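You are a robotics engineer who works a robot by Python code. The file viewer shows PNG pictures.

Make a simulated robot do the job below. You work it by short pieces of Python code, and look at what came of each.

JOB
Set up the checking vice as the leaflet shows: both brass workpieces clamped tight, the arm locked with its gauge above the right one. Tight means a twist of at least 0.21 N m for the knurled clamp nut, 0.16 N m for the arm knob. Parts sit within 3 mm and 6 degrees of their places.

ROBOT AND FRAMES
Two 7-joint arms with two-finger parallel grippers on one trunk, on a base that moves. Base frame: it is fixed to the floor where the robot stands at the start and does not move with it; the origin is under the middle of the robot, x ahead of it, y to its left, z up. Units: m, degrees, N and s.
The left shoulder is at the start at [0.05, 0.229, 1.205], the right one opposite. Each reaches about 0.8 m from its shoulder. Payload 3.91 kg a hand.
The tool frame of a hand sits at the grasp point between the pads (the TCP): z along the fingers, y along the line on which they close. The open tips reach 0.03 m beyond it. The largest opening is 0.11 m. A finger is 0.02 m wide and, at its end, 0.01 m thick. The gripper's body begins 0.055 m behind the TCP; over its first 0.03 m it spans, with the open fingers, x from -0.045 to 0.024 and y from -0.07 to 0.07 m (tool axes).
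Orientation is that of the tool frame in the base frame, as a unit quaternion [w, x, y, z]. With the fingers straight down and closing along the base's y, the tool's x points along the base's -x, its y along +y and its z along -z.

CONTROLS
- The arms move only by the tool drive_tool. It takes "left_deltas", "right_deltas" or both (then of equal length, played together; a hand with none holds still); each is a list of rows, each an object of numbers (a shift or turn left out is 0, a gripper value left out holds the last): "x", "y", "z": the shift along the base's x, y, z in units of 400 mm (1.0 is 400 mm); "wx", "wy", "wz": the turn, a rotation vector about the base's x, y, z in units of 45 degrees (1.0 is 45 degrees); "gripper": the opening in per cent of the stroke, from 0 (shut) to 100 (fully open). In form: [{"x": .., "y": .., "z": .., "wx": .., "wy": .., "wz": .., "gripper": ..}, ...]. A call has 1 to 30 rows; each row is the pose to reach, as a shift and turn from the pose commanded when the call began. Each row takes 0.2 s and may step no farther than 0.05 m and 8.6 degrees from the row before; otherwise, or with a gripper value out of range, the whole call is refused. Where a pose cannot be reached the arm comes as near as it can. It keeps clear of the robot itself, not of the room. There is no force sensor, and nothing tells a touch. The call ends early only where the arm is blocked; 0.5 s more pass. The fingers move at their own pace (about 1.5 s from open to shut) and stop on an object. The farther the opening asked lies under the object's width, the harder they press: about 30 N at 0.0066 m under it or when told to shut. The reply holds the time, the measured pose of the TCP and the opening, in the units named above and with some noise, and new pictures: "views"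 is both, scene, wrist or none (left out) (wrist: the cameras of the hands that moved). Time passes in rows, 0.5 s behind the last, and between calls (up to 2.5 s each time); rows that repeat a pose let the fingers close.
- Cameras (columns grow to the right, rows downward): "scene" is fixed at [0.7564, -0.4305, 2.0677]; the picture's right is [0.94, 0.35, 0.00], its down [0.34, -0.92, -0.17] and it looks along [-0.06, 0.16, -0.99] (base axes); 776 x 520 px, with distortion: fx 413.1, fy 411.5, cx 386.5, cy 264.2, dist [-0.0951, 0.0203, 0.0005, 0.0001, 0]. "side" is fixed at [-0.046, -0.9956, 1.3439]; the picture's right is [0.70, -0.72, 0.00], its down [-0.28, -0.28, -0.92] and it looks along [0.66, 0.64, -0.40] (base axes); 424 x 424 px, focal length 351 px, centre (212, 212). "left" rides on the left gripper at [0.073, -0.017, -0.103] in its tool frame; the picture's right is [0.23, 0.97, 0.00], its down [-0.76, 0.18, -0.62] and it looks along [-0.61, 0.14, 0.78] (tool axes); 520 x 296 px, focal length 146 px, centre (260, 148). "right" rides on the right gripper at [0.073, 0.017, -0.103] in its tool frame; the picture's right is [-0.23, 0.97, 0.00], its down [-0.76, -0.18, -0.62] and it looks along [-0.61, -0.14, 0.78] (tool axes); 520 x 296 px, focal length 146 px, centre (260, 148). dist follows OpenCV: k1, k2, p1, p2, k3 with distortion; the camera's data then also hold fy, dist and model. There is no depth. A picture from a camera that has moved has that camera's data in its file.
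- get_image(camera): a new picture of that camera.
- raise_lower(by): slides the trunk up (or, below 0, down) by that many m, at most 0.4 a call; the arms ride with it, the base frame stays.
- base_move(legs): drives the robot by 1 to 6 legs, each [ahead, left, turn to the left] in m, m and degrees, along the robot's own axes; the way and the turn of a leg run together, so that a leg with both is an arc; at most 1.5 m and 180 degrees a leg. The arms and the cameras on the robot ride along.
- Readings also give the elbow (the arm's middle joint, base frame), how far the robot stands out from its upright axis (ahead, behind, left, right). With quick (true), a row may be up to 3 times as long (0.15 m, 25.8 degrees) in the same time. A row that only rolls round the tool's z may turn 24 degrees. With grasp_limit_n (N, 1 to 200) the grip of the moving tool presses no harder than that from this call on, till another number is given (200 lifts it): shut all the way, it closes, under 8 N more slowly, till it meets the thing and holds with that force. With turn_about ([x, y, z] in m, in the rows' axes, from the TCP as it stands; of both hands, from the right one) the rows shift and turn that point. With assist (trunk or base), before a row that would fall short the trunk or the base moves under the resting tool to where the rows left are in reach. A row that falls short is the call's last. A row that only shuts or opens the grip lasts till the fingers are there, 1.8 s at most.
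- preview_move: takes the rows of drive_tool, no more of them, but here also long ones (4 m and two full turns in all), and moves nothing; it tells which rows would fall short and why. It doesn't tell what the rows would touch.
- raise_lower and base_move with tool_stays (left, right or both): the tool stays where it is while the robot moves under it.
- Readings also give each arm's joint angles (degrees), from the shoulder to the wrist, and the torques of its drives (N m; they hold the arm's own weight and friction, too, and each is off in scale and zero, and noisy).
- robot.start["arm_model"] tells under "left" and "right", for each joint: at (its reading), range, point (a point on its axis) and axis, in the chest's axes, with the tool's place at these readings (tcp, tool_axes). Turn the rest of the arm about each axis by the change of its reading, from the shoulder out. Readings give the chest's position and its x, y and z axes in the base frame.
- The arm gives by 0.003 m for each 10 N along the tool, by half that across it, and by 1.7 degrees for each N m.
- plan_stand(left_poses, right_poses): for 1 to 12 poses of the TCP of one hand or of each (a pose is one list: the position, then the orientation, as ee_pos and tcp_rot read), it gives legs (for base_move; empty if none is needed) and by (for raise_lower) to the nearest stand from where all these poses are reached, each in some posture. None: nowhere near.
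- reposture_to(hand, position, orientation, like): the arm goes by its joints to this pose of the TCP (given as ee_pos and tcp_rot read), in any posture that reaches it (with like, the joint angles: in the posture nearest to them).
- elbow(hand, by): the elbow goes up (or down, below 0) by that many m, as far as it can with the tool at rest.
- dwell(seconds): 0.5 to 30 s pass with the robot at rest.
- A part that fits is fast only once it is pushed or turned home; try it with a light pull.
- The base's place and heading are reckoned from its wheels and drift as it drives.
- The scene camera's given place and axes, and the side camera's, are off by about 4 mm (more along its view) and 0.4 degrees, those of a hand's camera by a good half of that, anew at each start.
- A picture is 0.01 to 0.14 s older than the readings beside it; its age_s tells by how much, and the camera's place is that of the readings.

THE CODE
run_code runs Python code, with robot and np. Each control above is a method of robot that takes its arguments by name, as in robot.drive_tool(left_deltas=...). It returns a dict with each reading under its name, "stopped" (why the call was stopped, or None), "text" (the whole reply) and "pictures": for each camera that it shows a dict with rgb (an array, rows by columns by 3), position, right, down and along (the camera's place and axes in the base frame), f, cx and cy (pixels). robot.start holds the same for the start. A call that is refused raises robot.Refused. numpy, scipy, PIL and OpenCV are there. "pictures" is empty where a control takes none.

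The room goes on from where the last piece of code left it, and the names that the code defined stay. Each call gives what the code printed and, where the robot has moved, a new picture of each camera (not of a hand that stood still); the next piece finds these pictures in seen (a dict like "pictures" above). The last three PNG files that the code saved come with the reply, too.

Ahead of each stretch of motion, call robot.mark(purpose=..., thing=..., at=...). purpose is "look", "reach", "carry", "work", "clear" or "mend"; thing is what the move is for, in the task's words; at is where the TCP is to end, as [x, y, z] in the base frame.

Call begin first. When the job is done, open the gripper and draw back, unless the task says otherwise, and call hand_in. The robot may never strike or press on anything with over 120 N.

Request:
begin()

```text
The code runs in /workdir/runs/start0.
clock: 0.0
left_ee_pos: [0.3938, 0.1376, 1.1584]
left_tcp_rot: [0.0, -0.001, 1.0, 0.0]
left_grip_width: 0.1101
left_joint angles: [111.6, 39.8, -88.8, 109.9, -69.1, 98.2, -108.2]
left_joint torques: [11.32, -1.92, 5.59, -1.24, -0.03, -0.09, -0.02]
left_elbow: [0.2824, 0.413, 1.2988]
right_ee_pos: [0.3586, -0.2115, 1.2304]
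right_tcp_rot: [0.0, 0.0, 1.0, -0.001]
right_grip_width: 0.1099
right_joint angles: [110.3, 50.6, -72.0, 111.6, -63.4, 115.2, -110.8]
right_joint torques: [10.48, -2.12, 5.85, -1.68, -0.1, 0.1, -0.02]
right_elbow: [0.2455, -0.4537, 1.2854]
trunk travel left (down, up): [-0.425, 0.078]
robot x, y, heading: [0.0017, -0.0017, -0.1]
stands out: [0.439, 0.295, 0.47, 0.524]
chest position: [-0.0005, 0.0001, 1.204]
chest axes: [[1.0, 0.0, 0.0], [0.0, 1.0, 0.0], [0.0, 0.0, 1.0]]
at 0 s; pictures: scene, right, left, side
```

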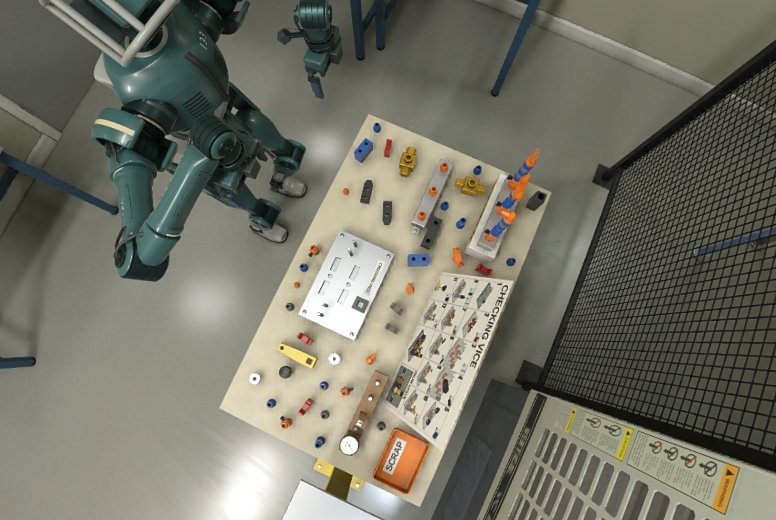

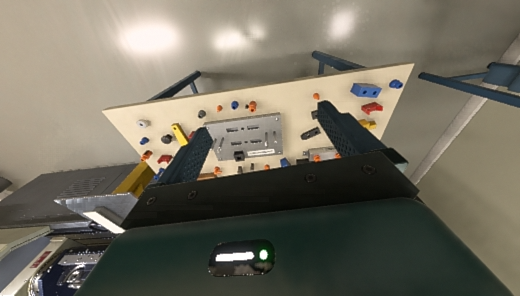

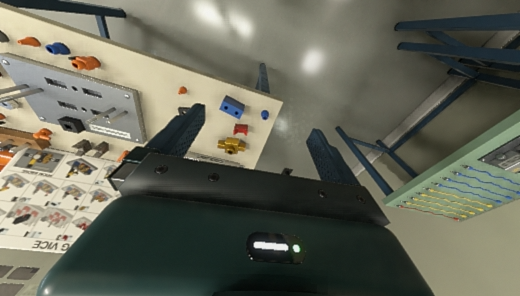

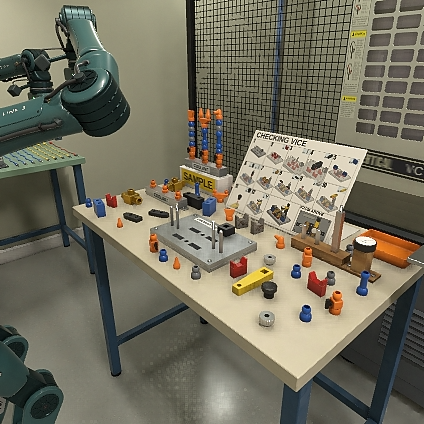

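```python
from PIL import Image
import cv2, os
print(os.getcwd())
print(robot.start.keys())
P=robot.start['pictures']
for k,v in P.items():
    print(k,{a:(b if a!='rgb' else b.shape) for a,b in v.items()})
def crop(p,box,s,name,interp=cv2.INTER_CUBIC):
    im=p['rgb'] if isinstance(p,dict) else p
    x0,y0,x1,y1=box
    c=cv2.resize(np.ascontiguousarray(im[y0:y1,x0:x1]),None,fx=s,fy=s,interpolation=interp)
    Image.fromarray(c).save(name)
crop(P['scene'],(370,260,530,460),6,'a.png')
crop(P['side'],(210,115,380,255),7,'b.png')
crop(P['scene'],(210,105,560,515),3,'c.png')
print(robot.start['arm_model'])
print(robot.start['text'])
```

```text
/workdir/runs/start0
dict_keys(['stopped', 'text', 'clock', 'left_ee_pos', 'left_tcp_rot', 'left_grip_width', 'left_joint angles', 'left_joint torques', 'left_elbow', 'right_ee_pos', 'right_tcp_rot', 'right_grip_width', 'right_joint angles', 'right_joint torques', 'right_elbow', 'trunk travel left (down, up)', 'robot x, y, heading', 'stands out', 'chest position', 'chest axes', 'pictures', 'arm_model'])
scene {'position': array([ 0.7564, -0.4305,  2.0677]), 'right': array([0.9373, 0.3485, 0.    ]), 'down': array([ 0.3437, -0.9242, -0.1663]), 'along': array([-0.058 ,  0.1559, -0.9861]), 'f': 413.1, 'cx': 386.5, 'cy': 264.2, 'fy': 411.5, 'dist': array([-0.0951,  0.0203,  0.0005,  0.0001,  0.    ]), 'model': 'radial', 'age_s': 0.102, 'rgb': (520, 776, 3)}
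right {'position': array([ 0.2857, -0.1955,  1.3337]), 'right': array([ 2.286e-01,  9.735e-01, -1.000e-04]), 'down': array([ 0.7606, -0.1785,  0.6243]), 'along': array([ 0.6077, -0.1428, -0.7812]), 'f': 145.5, 'cx': 260.0, 'cy': 148.0, 'age_s': 0.027, 'rgb': (296, 520, 3)}
left {'position': array([0.3193, 0.1178, 1.2622]), 'right': array([-2.302e-01,  9.731e-01, -2.000e-04]), 'down': array([0.7603, 0.18  , 0.6242]), 'along': array([ 0.6075,  0.1434, -0.7813]), 'f': 145.5, 'cx': 260.0, 'cy': 148.0, 'age_s': 0.03, 'rgb': (296, 520, 3)}
side {'position': array([-0.046 , -0.9956,  1.3439]), 'right': array([ 0.698 , -0.7161,  0.    ]), 'down': array([-0.2832, -0.2761, -0.9185]), 'along': array([ 0.6577,  0.6411, -0.3955]), 'f': 351.0, 'cx': 212.0, 'cy': 212.0, 'age_s': 0.051, 'rgb': (424, 424, 3)}
{'left': {'at': [111.63, 39.84, -88.85, 109.91, -69.14, 98.19, -108.17], 'range': [[-66.0, 170.0], [-23.0, 147.0], [-147.0, 147.0], [2.0, 144.0], [-164.0, 164.0], [-115.0, 115.0], [-172.0, 172.0]], 'point': [[0.05, 0.1646, 0.0], [0.05, 0.229, 0.0], [0.1164, 0.2886, 0.0263], [0.283, 0.4122, 0.0929], [0.3302, 0.3288, 0.1137], [0.3934, 0.1371, 0.1429], [0.3934, 0.137, 0.0879]], 'axis': [[0.0, -1.0, 0.0], [-0.3687, 0.0, 0.9296], [-0.7138, -0.6406, -0.2831], [0.3806, -0.0154, -0.9246], [-0.3098, 0.94, -0.1432], [0.9497, 0.3131, 0.0006], [-0.0008, 0.0005, 1.0]], 'slides': [False, False, False, False, False, False, False], 'tcp': [0.3935, 0.137, -0.0471], 'tool_axes': [[-1.0, -0.0013, -0.0008], [-0.0013, 1.0, -0.0005], [0.0008, -0.0005, -1.0]]}, 'right': {'at': [110.29, 50.61, -72.01, 111.62, -63.4, 115.16, -110.84], 'range': [[-66.0, 170.0], [-23.0, 147.0], [-147.0, 147.0], [2.0, 144.0], [-164.0, 164.0], [-115.0, 115.0], [-172.0, 172.0]], 'point': [[0.05, -0.1646, 0.0], [0.05, -0.229, 0.0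], [0.1054, -0.3009, 0.0205], [0.2462, -0.4565, 0.0791], [0.2925, -0.3852, 0.128], [0.3581, -0.2127, 0.2148], [0.3581, -0.2127, 0.1598]], 'axis': [[0.0, -1.0, 0.0], [0.3468, 0.0, -0.938], [0.5953, -0.7728, 0.2201], [-0.5537, -0.1961, 0.8093], [0.322, 0.8459, 0.4253], [-0.9346, 0.3558, 0.0], [0.0, 0.0, -1.0]], 'slides': [False, False, False, False, False, False, False], 'tcp': [0.3581, -0.2127, 0.0248], 'tool_axes': [[-1.0, 0.0, 0.0], [0.0, 1.0, 0.0], [0.0, 0.0, -1.0]]}}
clock: 0.0
left_ee_pos: [0.3938, 0.1376, 1.1584]
left_tcp_rot: [0.0, -0.001, 1.0, 0.0]
left_grip_width: 0.1101
left_joint angles: [111.6, 39.8, -88.8, 109.9, -69.1, 98.2, -108.2]
left_joint torques: [11.32, -1.92, 5.59, -1.24, -0.03, -0.09, -0.02]
left_elbow: [0.2824, 0.413, 1.2988]
right_ee_pos: [0.3586, -0.2115, 1.2304]
right_tcp_rot: [0.0, 0.0, 1.0, -0.001]
right_grip_width: 0.1099
right_joint angles: [110.3, 50.6, -72.0, 111.6, -63.4, 115.2, -110.8]
right_joint torques: [10.48, -2.12, 5.85, -1.68, -0.1, 0.1, -0.02]
right_elbow: [0.2455, -0.4537, 1.2854]
trunk travel left (down, up): [-0.425, 0.078]
robot x, y, heading: [0.0017, -0.0017, -0.1]
stands out: [0.439, 0.295, 0.47, 0.524]
chest position: [-0.0005, 0.0001, 1.204]
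chest axes: [[1.0, 0.0, 0.0], [0.0, 1.0, 0.0], [0.0, 0.0, 1.0]]
at 0 s; pictures: a.png, b.png, c.png
```

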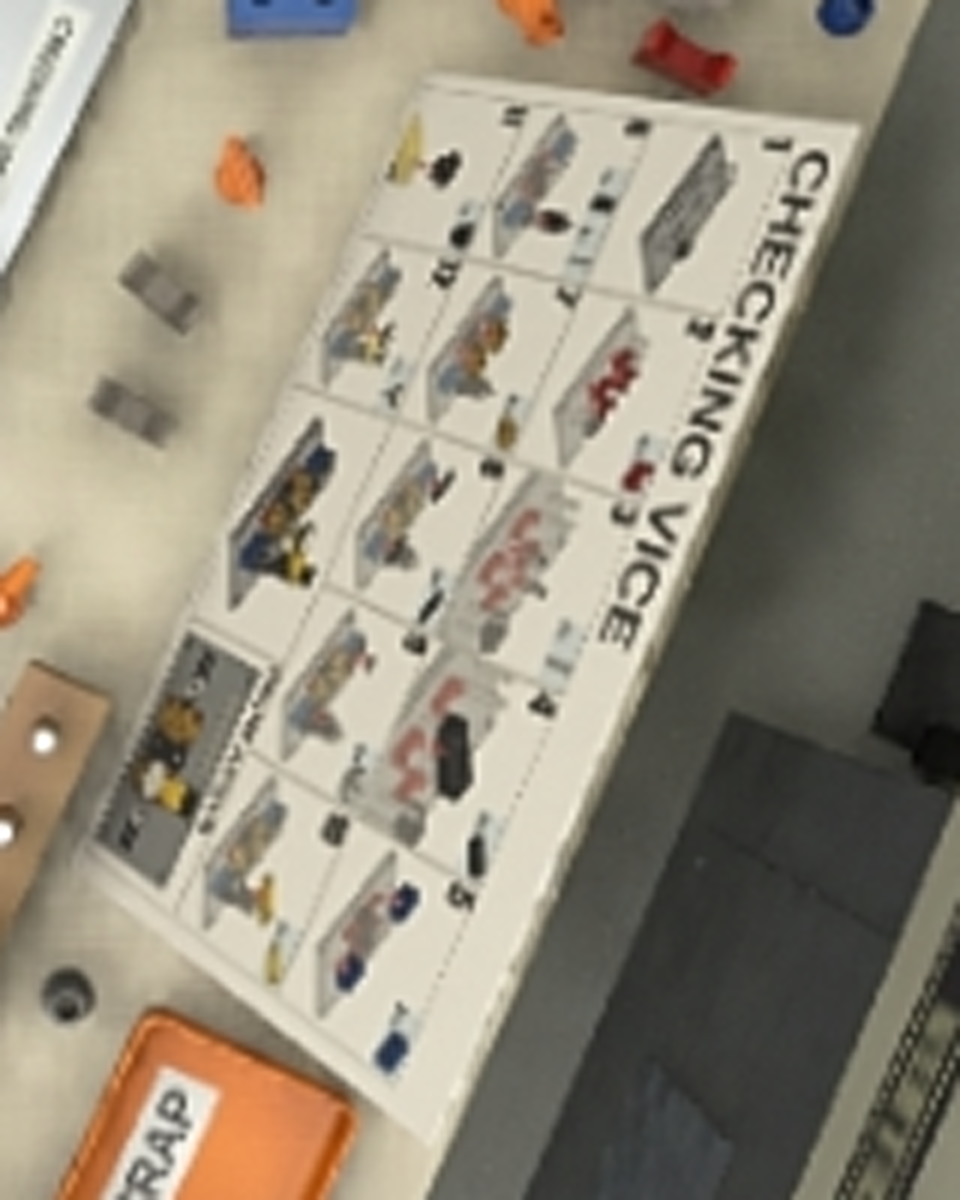

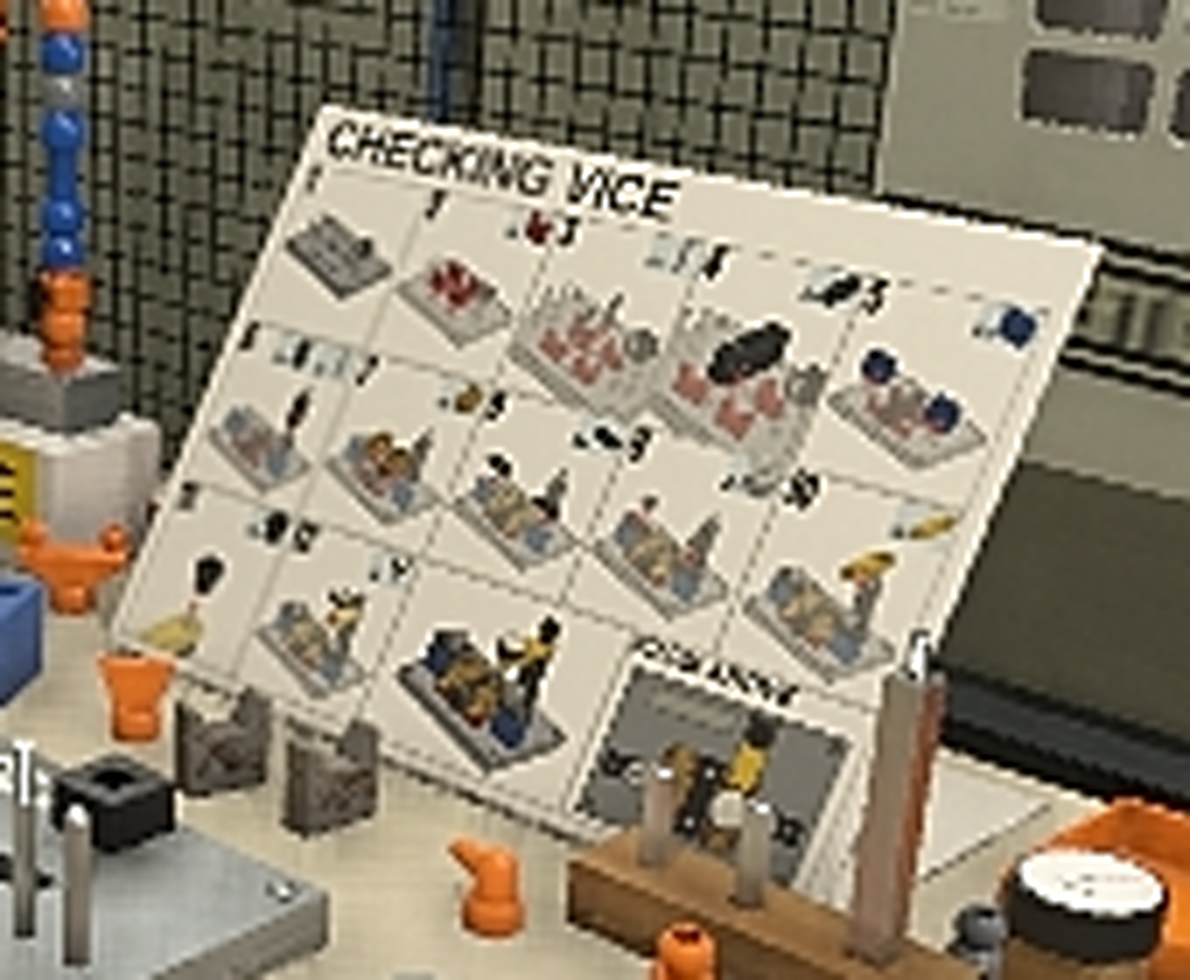

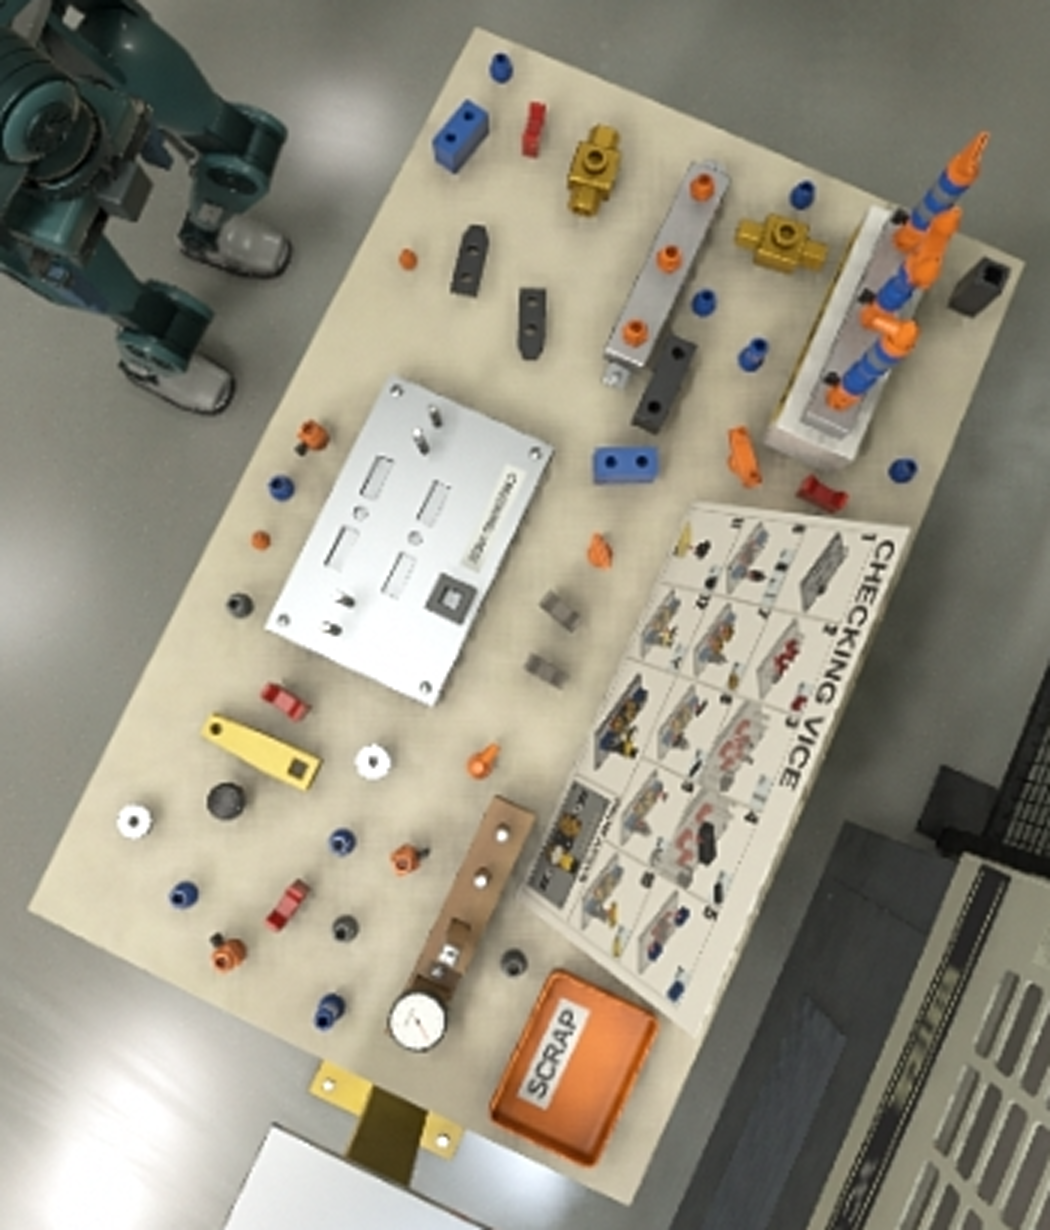

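```python
import time
def avg(cam,n=12):
    ims=[];p=None
    for i in range(n):
        r=robot.get_image(camera=cam)
        p=r['pictures'][cam]; ims.append(p['rgb'].astype(np.float32))
    q=dict(p); q['rgbf']=np.mean(ims,0); q['rgb']=np.clip(q['rgbf']+.5,0,255).astype(np.uint8); q['sd']=np.std(ims,0).mean()
    return q,r
t=time.time()
S0,r=avg('scene'); print(S0['sd'],r['text'],time.time()-t)
D0,r=avg('side'); print(D0['sd'])
def Rm(p): return np.array([p['right'],p['down'],p['along']])
def Km(p): return np.array([[p['f'],0,p['cx']],[0,p.get('fy',p['f']),p['cy']],[0,0,1.]])
def proj(p,X):
    X=np.asarray(X,float); c=(X-p['position'])@Rm(p).T
    x=c[...,0]/c[...,2]; y=c[...,1]/c[...,2]
    if 'dist' in p and p['dist'] is not None:
        k1,k2,p1,p2,k3=p['dist']; r2=x*x+y*y; g=1+k1*r2+k2*r2*r2+k3*r2**3
        x,y=x*g+2*p1*x*y+p2*(r2+2*x*x), y*g+p1*(r2+2*y*y)+2*p2*x*y
    return np.stack([p['f']*x+p['cx'],p.get('fy',p['f'])*y+p['cy']],-1)
def ray(p,uv):
    uv=np.asarray(uv,float)
    d=p.get('dist',None)
    xy=cv2.undistortPoints(uv.reshape(-1,1,2),Km(p),np.array(d) if d is not None else np.zeros(5)).reshape(-1,2)
    v=np.c_[xy,np.ones(len(xy))]@Rm(p); v/=np.linalg.norm(v,axis=1,keepdims=True)
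    return v[0] if uv.ndim==1 else v
def onz(p,uv,z):
    v=ray(p,uv); t=(z-p['position'][2])/v[...,2]
    return p['position']+v*np.asarray(t)[...,None]
def tri(obs):
    A=np.zeros((3,3));b=np.zeros(3)
    for p,uv in obs:
        v=ray(p,uv);M=np.eye(3)-np.outer(v,v);A+=M;b+=M@p['position']
    X=np.linalg.solve(A,b)
    return X,[np.round(proj(p,X)-np.array(uv),1) for p,uv in obs]
np.set_printoptions(precision=4,suppress=True,linewidth=160)
print('table near right',tri([(S0,(219.5,407.5)),(D0,(297,379))]))
print('table near left',tri([(S0,(368.5,114)),(D0,(71,207))]))
print('leaf TL',tri([(S0,(513,280.5)),(D0,(256,129.5))]))
print('leaf TR',tri([(S0,(441.5,450.5)),(D0,(367.3,149.3))]))
print('leaf BL',tri([(S0,(441,272.5)),(D0,(224.5,205))]))
crop(D0,(60,150,424,390),4,'a.png',cv2.INTER_LANCZOS4)
crop(S0,(280,210,440,360),7,'b.png',cv2.INTER_LANCZOS4)
```

```text
0.72950995 taken 9.735064506530762
0.72922987
table near right (array([ 0.3736, -0.7987,  0.8438]), [array([-0.2, -2.3]), array([3.8, 0.4])])
table near left (array([0.4524, 0.2109, 0.8458]), [array([-0.9, -1.4]), array([1.5, 0.5])])
leaf TL (array([ 0.9907, -0.2112,  1.1147]), [array([-0.3, -0.8]), array([0.6, 0. ])])
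leaf TR (array([ 0.9597, -0.6287,  1.1159]), [array([-0.1, -1.2]), array([ 0.9, -0.2])])
leaf BL (array([ 0.8417, -0.2021,  0.8588]), [array([-0.7, -1.8]), array([1.5, 0.2])])
at 0 s; pictures: a.png, b.png
```

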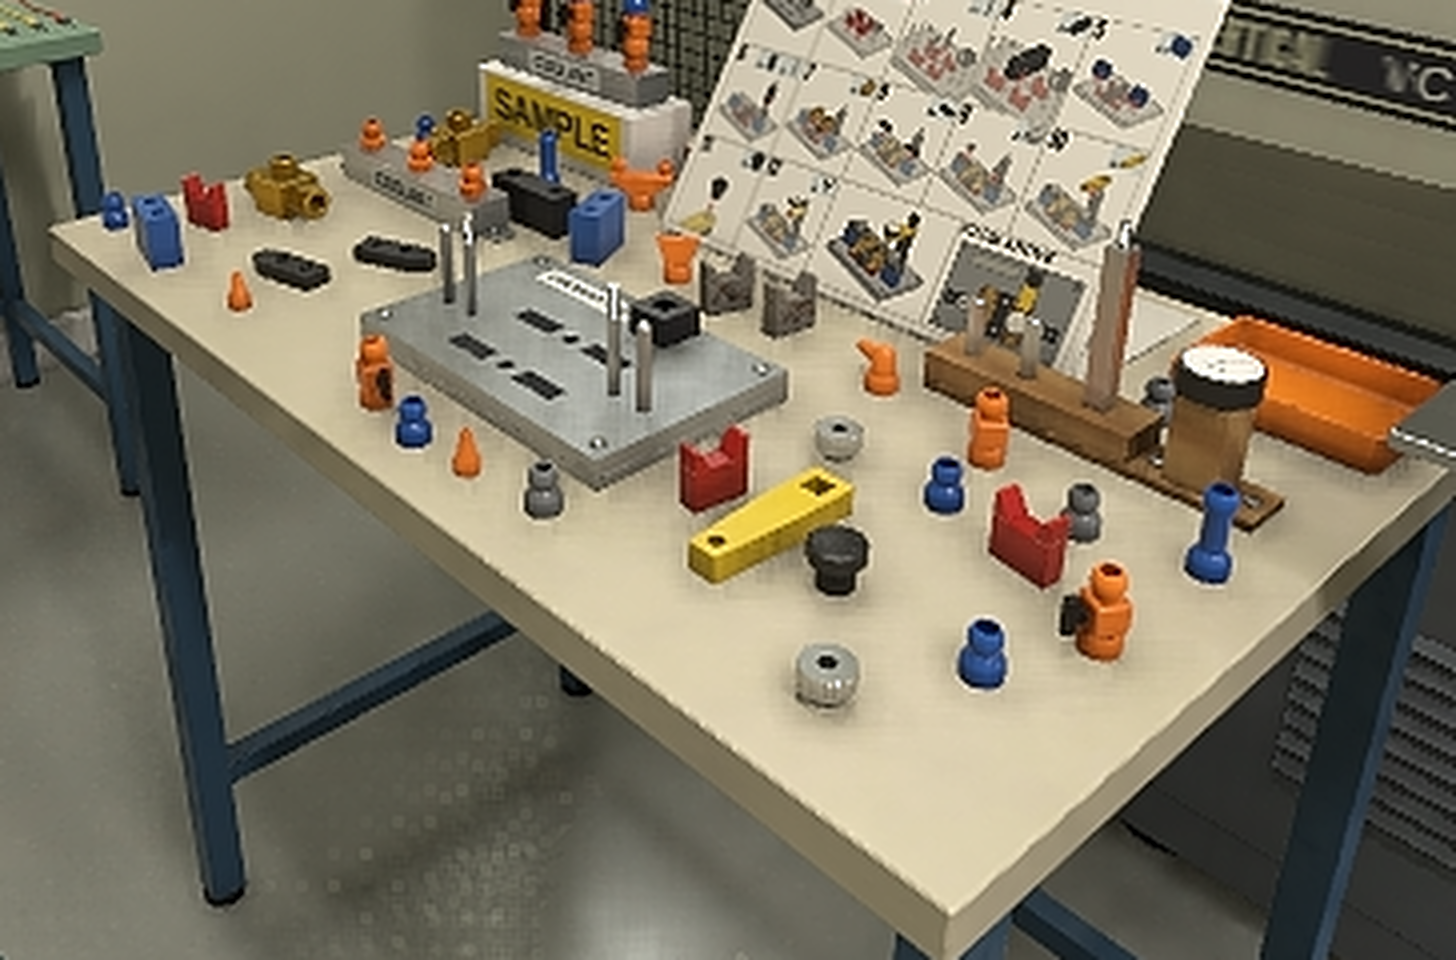

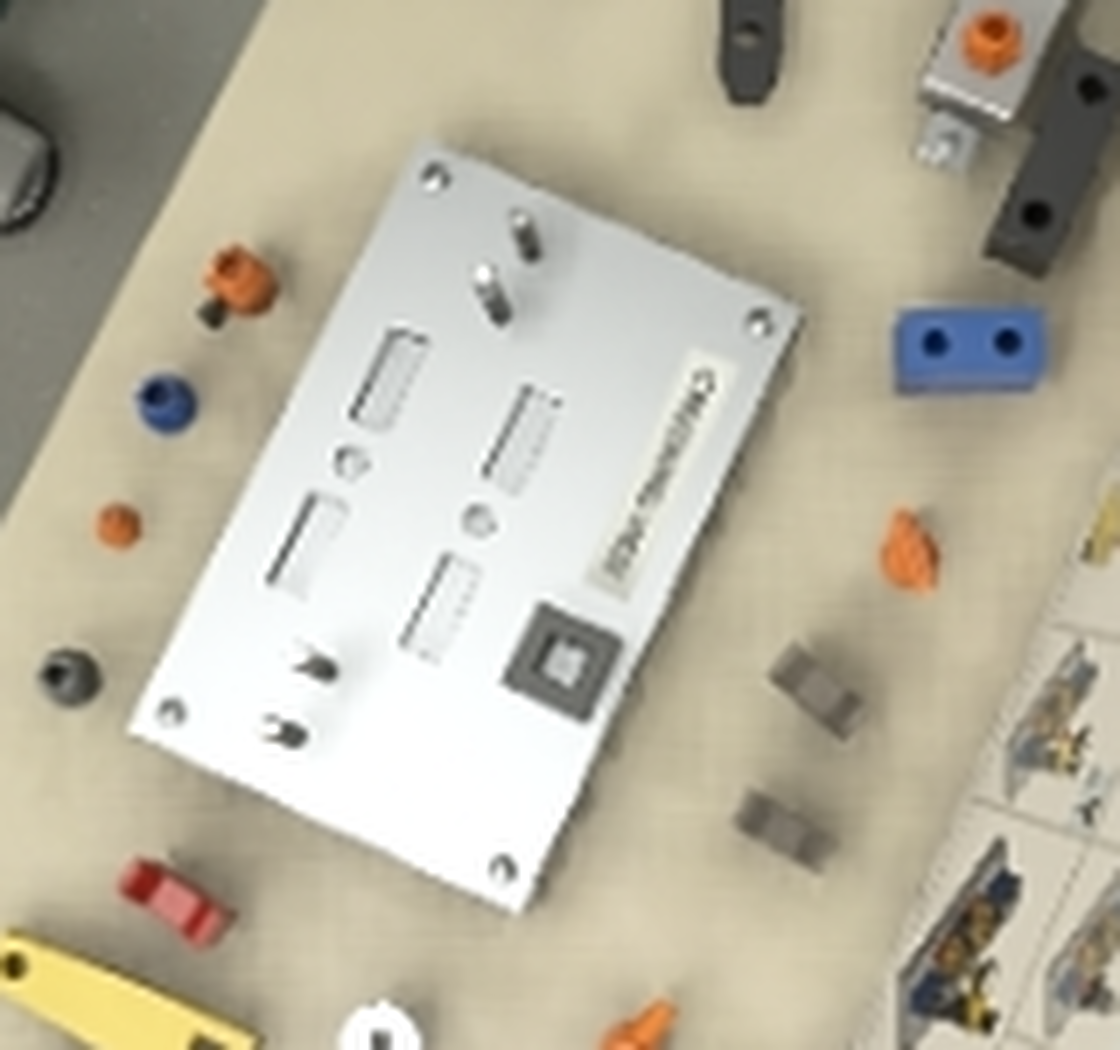

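```python
def rect(p,O,U,V,w,h,res,interp=cv2.INTER_CUBIC):
    # plane O+u*U+v*V ; u in 0..w , v in 0..h
    u=np.arange(0,w,res);v=np.arange(0,h,res)
    X=np.asarray(O)[None,None]+u[None,:,None]*np.asarray(U)[None,None]+v[:,None,None]*np.asarray(V)[None,None]
    uv=proj(p,X).astype(np.float32)
    im=p.get('rgbf',p['rgb']).astype(np.float32)
    o=cv2.remap(im,uv[...,0],uv[...,1],interp)
    o[((X-p['position'])@p['along'])<=0]=0
    return np.clip(o,0,255).astype(np.uint8)
TL=np.array([0.9907,-0.2112,1.1147]);TR=np.array([0.9597,-0.6287,1.1159]);BL=np.array([0.8417,-0.2021,0.8588])
U=TR-TL;U[2]=0;U/=np.linalg.norm(U);V=BL-TL;V-=U*(V@U);V/=np.linalg.norm(V)
LU,LV,LO=U,V,TL
a=rect(S0,TL-0.01*U-0.01*V,U,V,0.44,0.32,0.0003);Image.fromarray(a).save('a.png')
a=rect(D0,TL-0.01*U-0.01*V,U,V,0.44,0.32,0.0003);Image.fromarray(a).save('b.png')
def topview(p,z,x0,x1,y0,y1,res,name=None,grid=0.05):
    # picture up = +x, right = -y
    a=rect(p,[x1,y1,z],[0,-1,0],[-1,0,0],y1-y0,x1-x0,res).copy()
    if grid:
        for x in np.arange(np.ceil(x0/grid)*grid,x1,grid):
            r=int(round((x1-x)/res)); cv2.line(a,(0,r),(8,r),(255,0,0),1); cv2.putText(a,'%.3f'%x,(8,r+4),0,0.4,(255,0,0),1)
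        for y in np.arange(np.ceil(y0/grid)*grid,y1,grid):
            c=int(round((y1-y)/res)); cv2.line(a,(c,0),(c,8),(255,0,0),1); cv2.putText(a,'%.3f'%y,(c-20,20),0,0.4,(255,0,0),1)
            for x in np.arange(np.ceil(x0/grid)*grid,x1,grid):
                r=int(round((x1-x)/res)); cv2.drawMarker(a,(c,r),(255,0,255),cv2.MARKER_CROSS,5,1)
    if name: Image.fromarray(a).save(name)
    return a
topview(S0,0.865,0.33,1.08,-0.88,0.26,0.0007,'c.png');
```

```text
at 0 s; pictures: a.png, b.png, c.png
```

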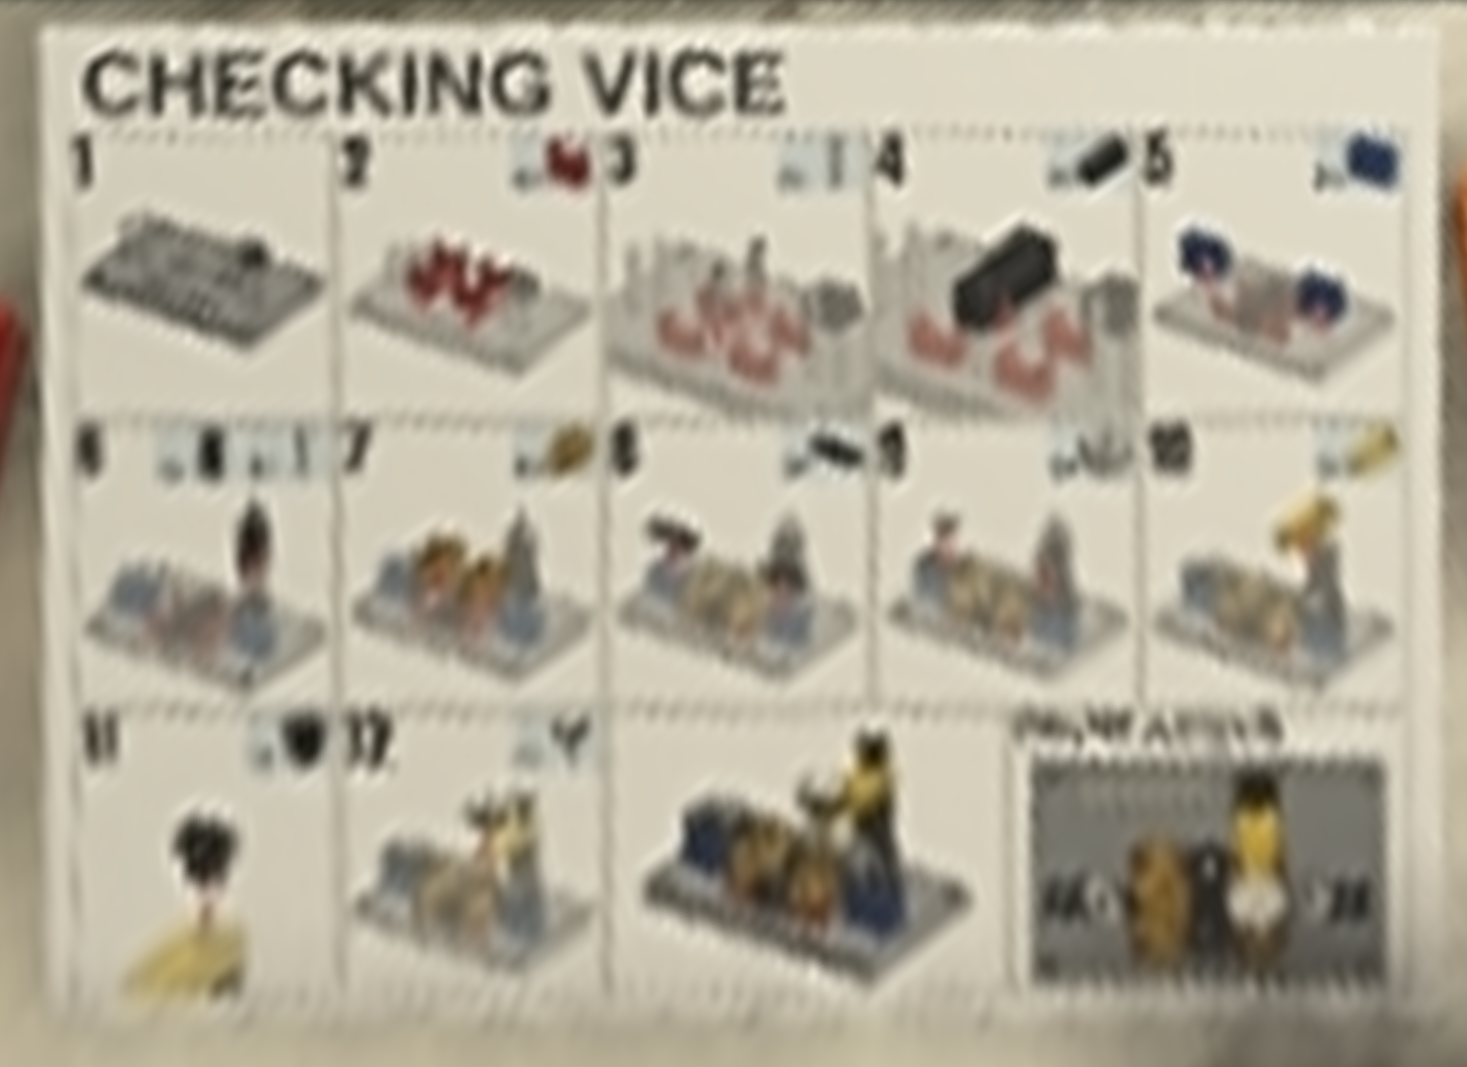

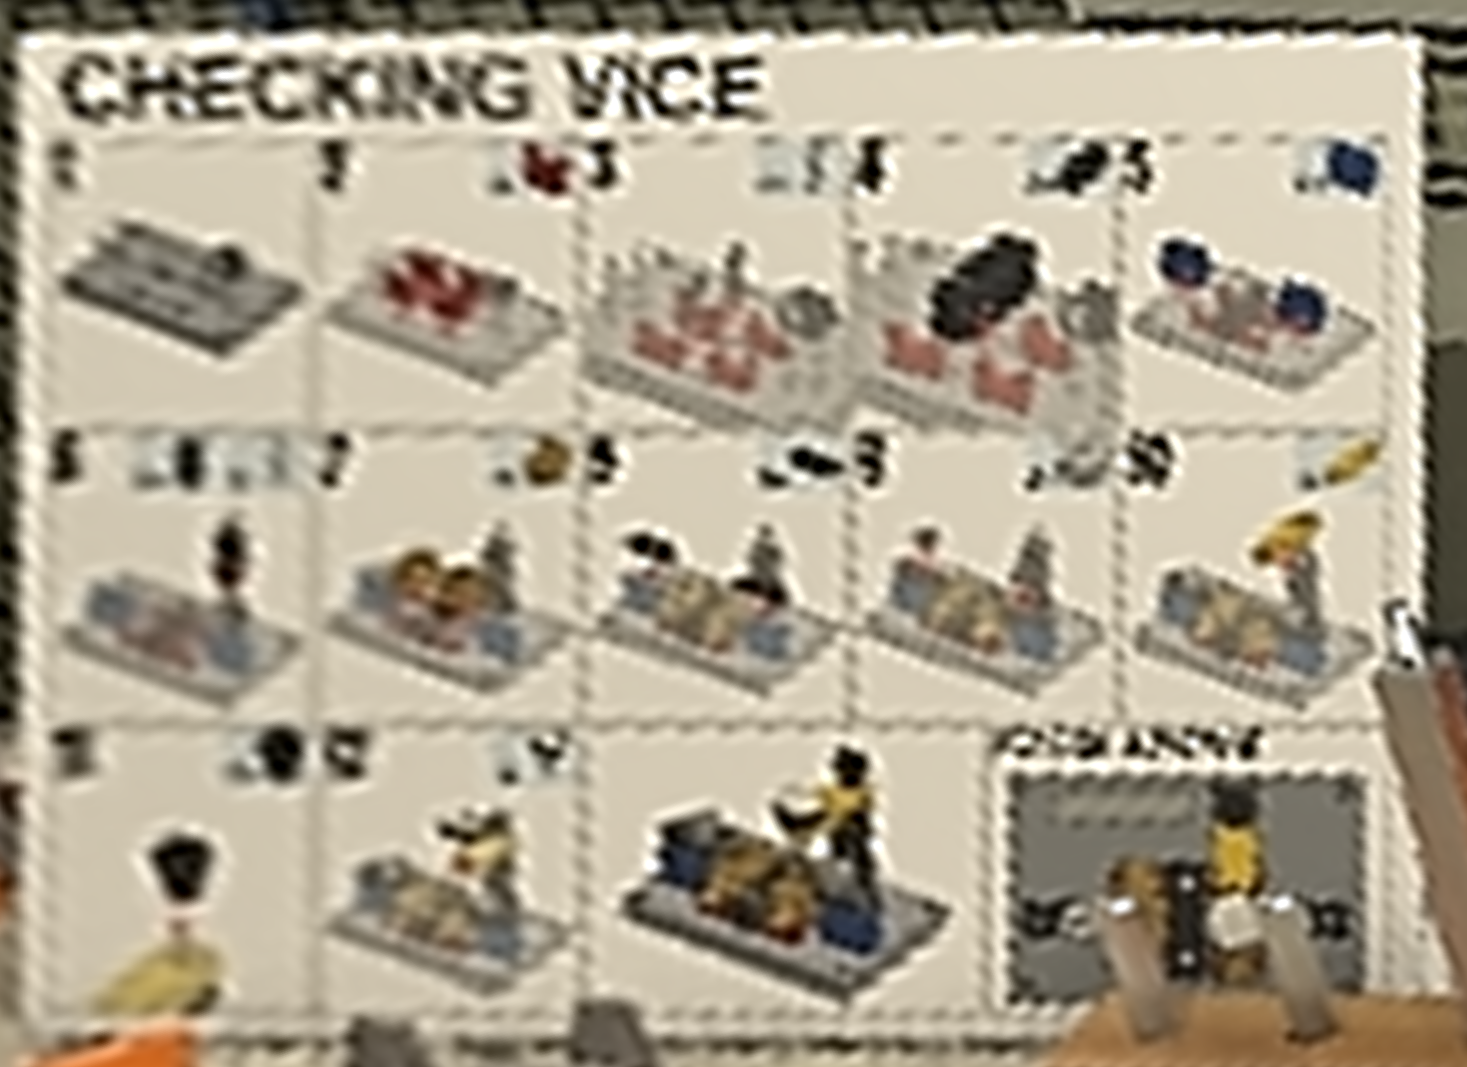

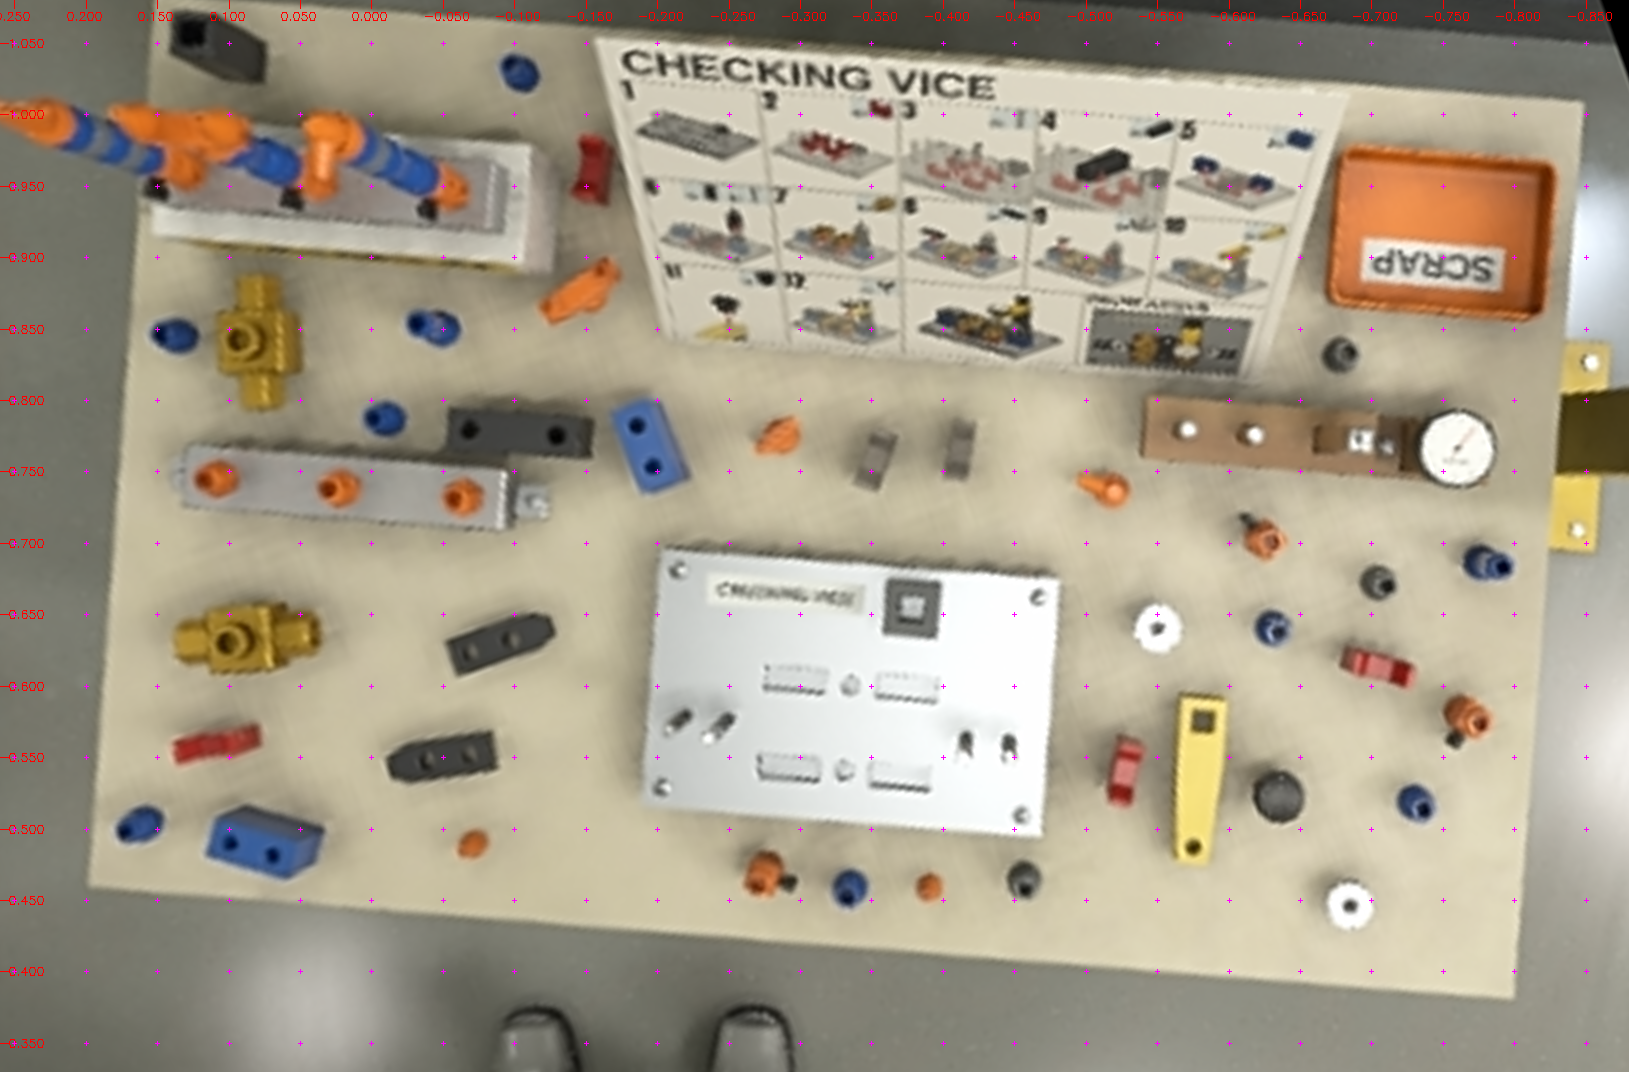

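```python
crop(S0,(60,0,420,300),4,'a.png',cv2.INTER_LANCZOS4)
topview(S0,0.0,-0.8,2.4,-1.5,1.6,0.0025,'b.png',grid=0.25)
crop(D0,(0,0,424,424),3,'c.png',cv2.INTER_LANCZOS4)
for uv in [(360,58),(380,48),(495,95),(307,188),(287,236)]: print(uv,onz(S0,uv,0.0))
for uv in [(117,374),(271,262),(68,271),(97,264),(28,336),(28,418)]: print('side',uv,onz(D0,uv,0.0))
Q=[0,0,1,0]
for pts in ([[0.6,-0.335,0.9]],[[0.96,-0.155,0.88]],[[1.04,0.09,0.89]],[[0.84,0.075,0.87]]):
    print(pts, robot.plan_stand(left_poses=[p+Q for p in pts])['text'])
print([m for m in dir(robot) if not m.startswith('_')])
```

```text
(360, 58) [0.0762 0.9651 0.    ]
(380, 48) [0.1595 1.0672 0.    ]
(495, 95) [0.8675 1.0108 0.    ]
(307, 188) [0.0988 0.134  0.    ]
(287, 236) [ 0.1012 -0.1437  0.    ]
side (117, 374) [0.5085 0.1647 0.    ]
side (271, 262) [1.8299 0.2336 0.    ]
side (68, 271) [0.7452 1.1758 0.    ]
side (97, 264) [0.9325 1.1149 0.    ]
side (28, 336) [0.3119 0.7197 0.    ]
side (28, 418) [0.1346 0.2331 0.    ]
[[0.6, -0.335, 0.9]] legs: [[0.225, -0.225, 0.0]]
by: 0.0
[[0.96, -0.155, 0.88]] legs: [[0.225, -0.075, 0.0], [0.0, 0.0, -90.0]]
by: -0.1
[[1.04, 0.09, 0.89]] legs: [[0.525, 0.525, 0.0], [0.0, 0.0, -90.0]]
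by: -0.1
[[0.84, 0.075, 0.87]] legs: [[0.225, 0.0, 0.0], [0.0, 0.0, -30.0]]
by: 0.0
['Refused', 'start']
at 0 s; pictures: scene, side, a.png, b.png, c.png
```

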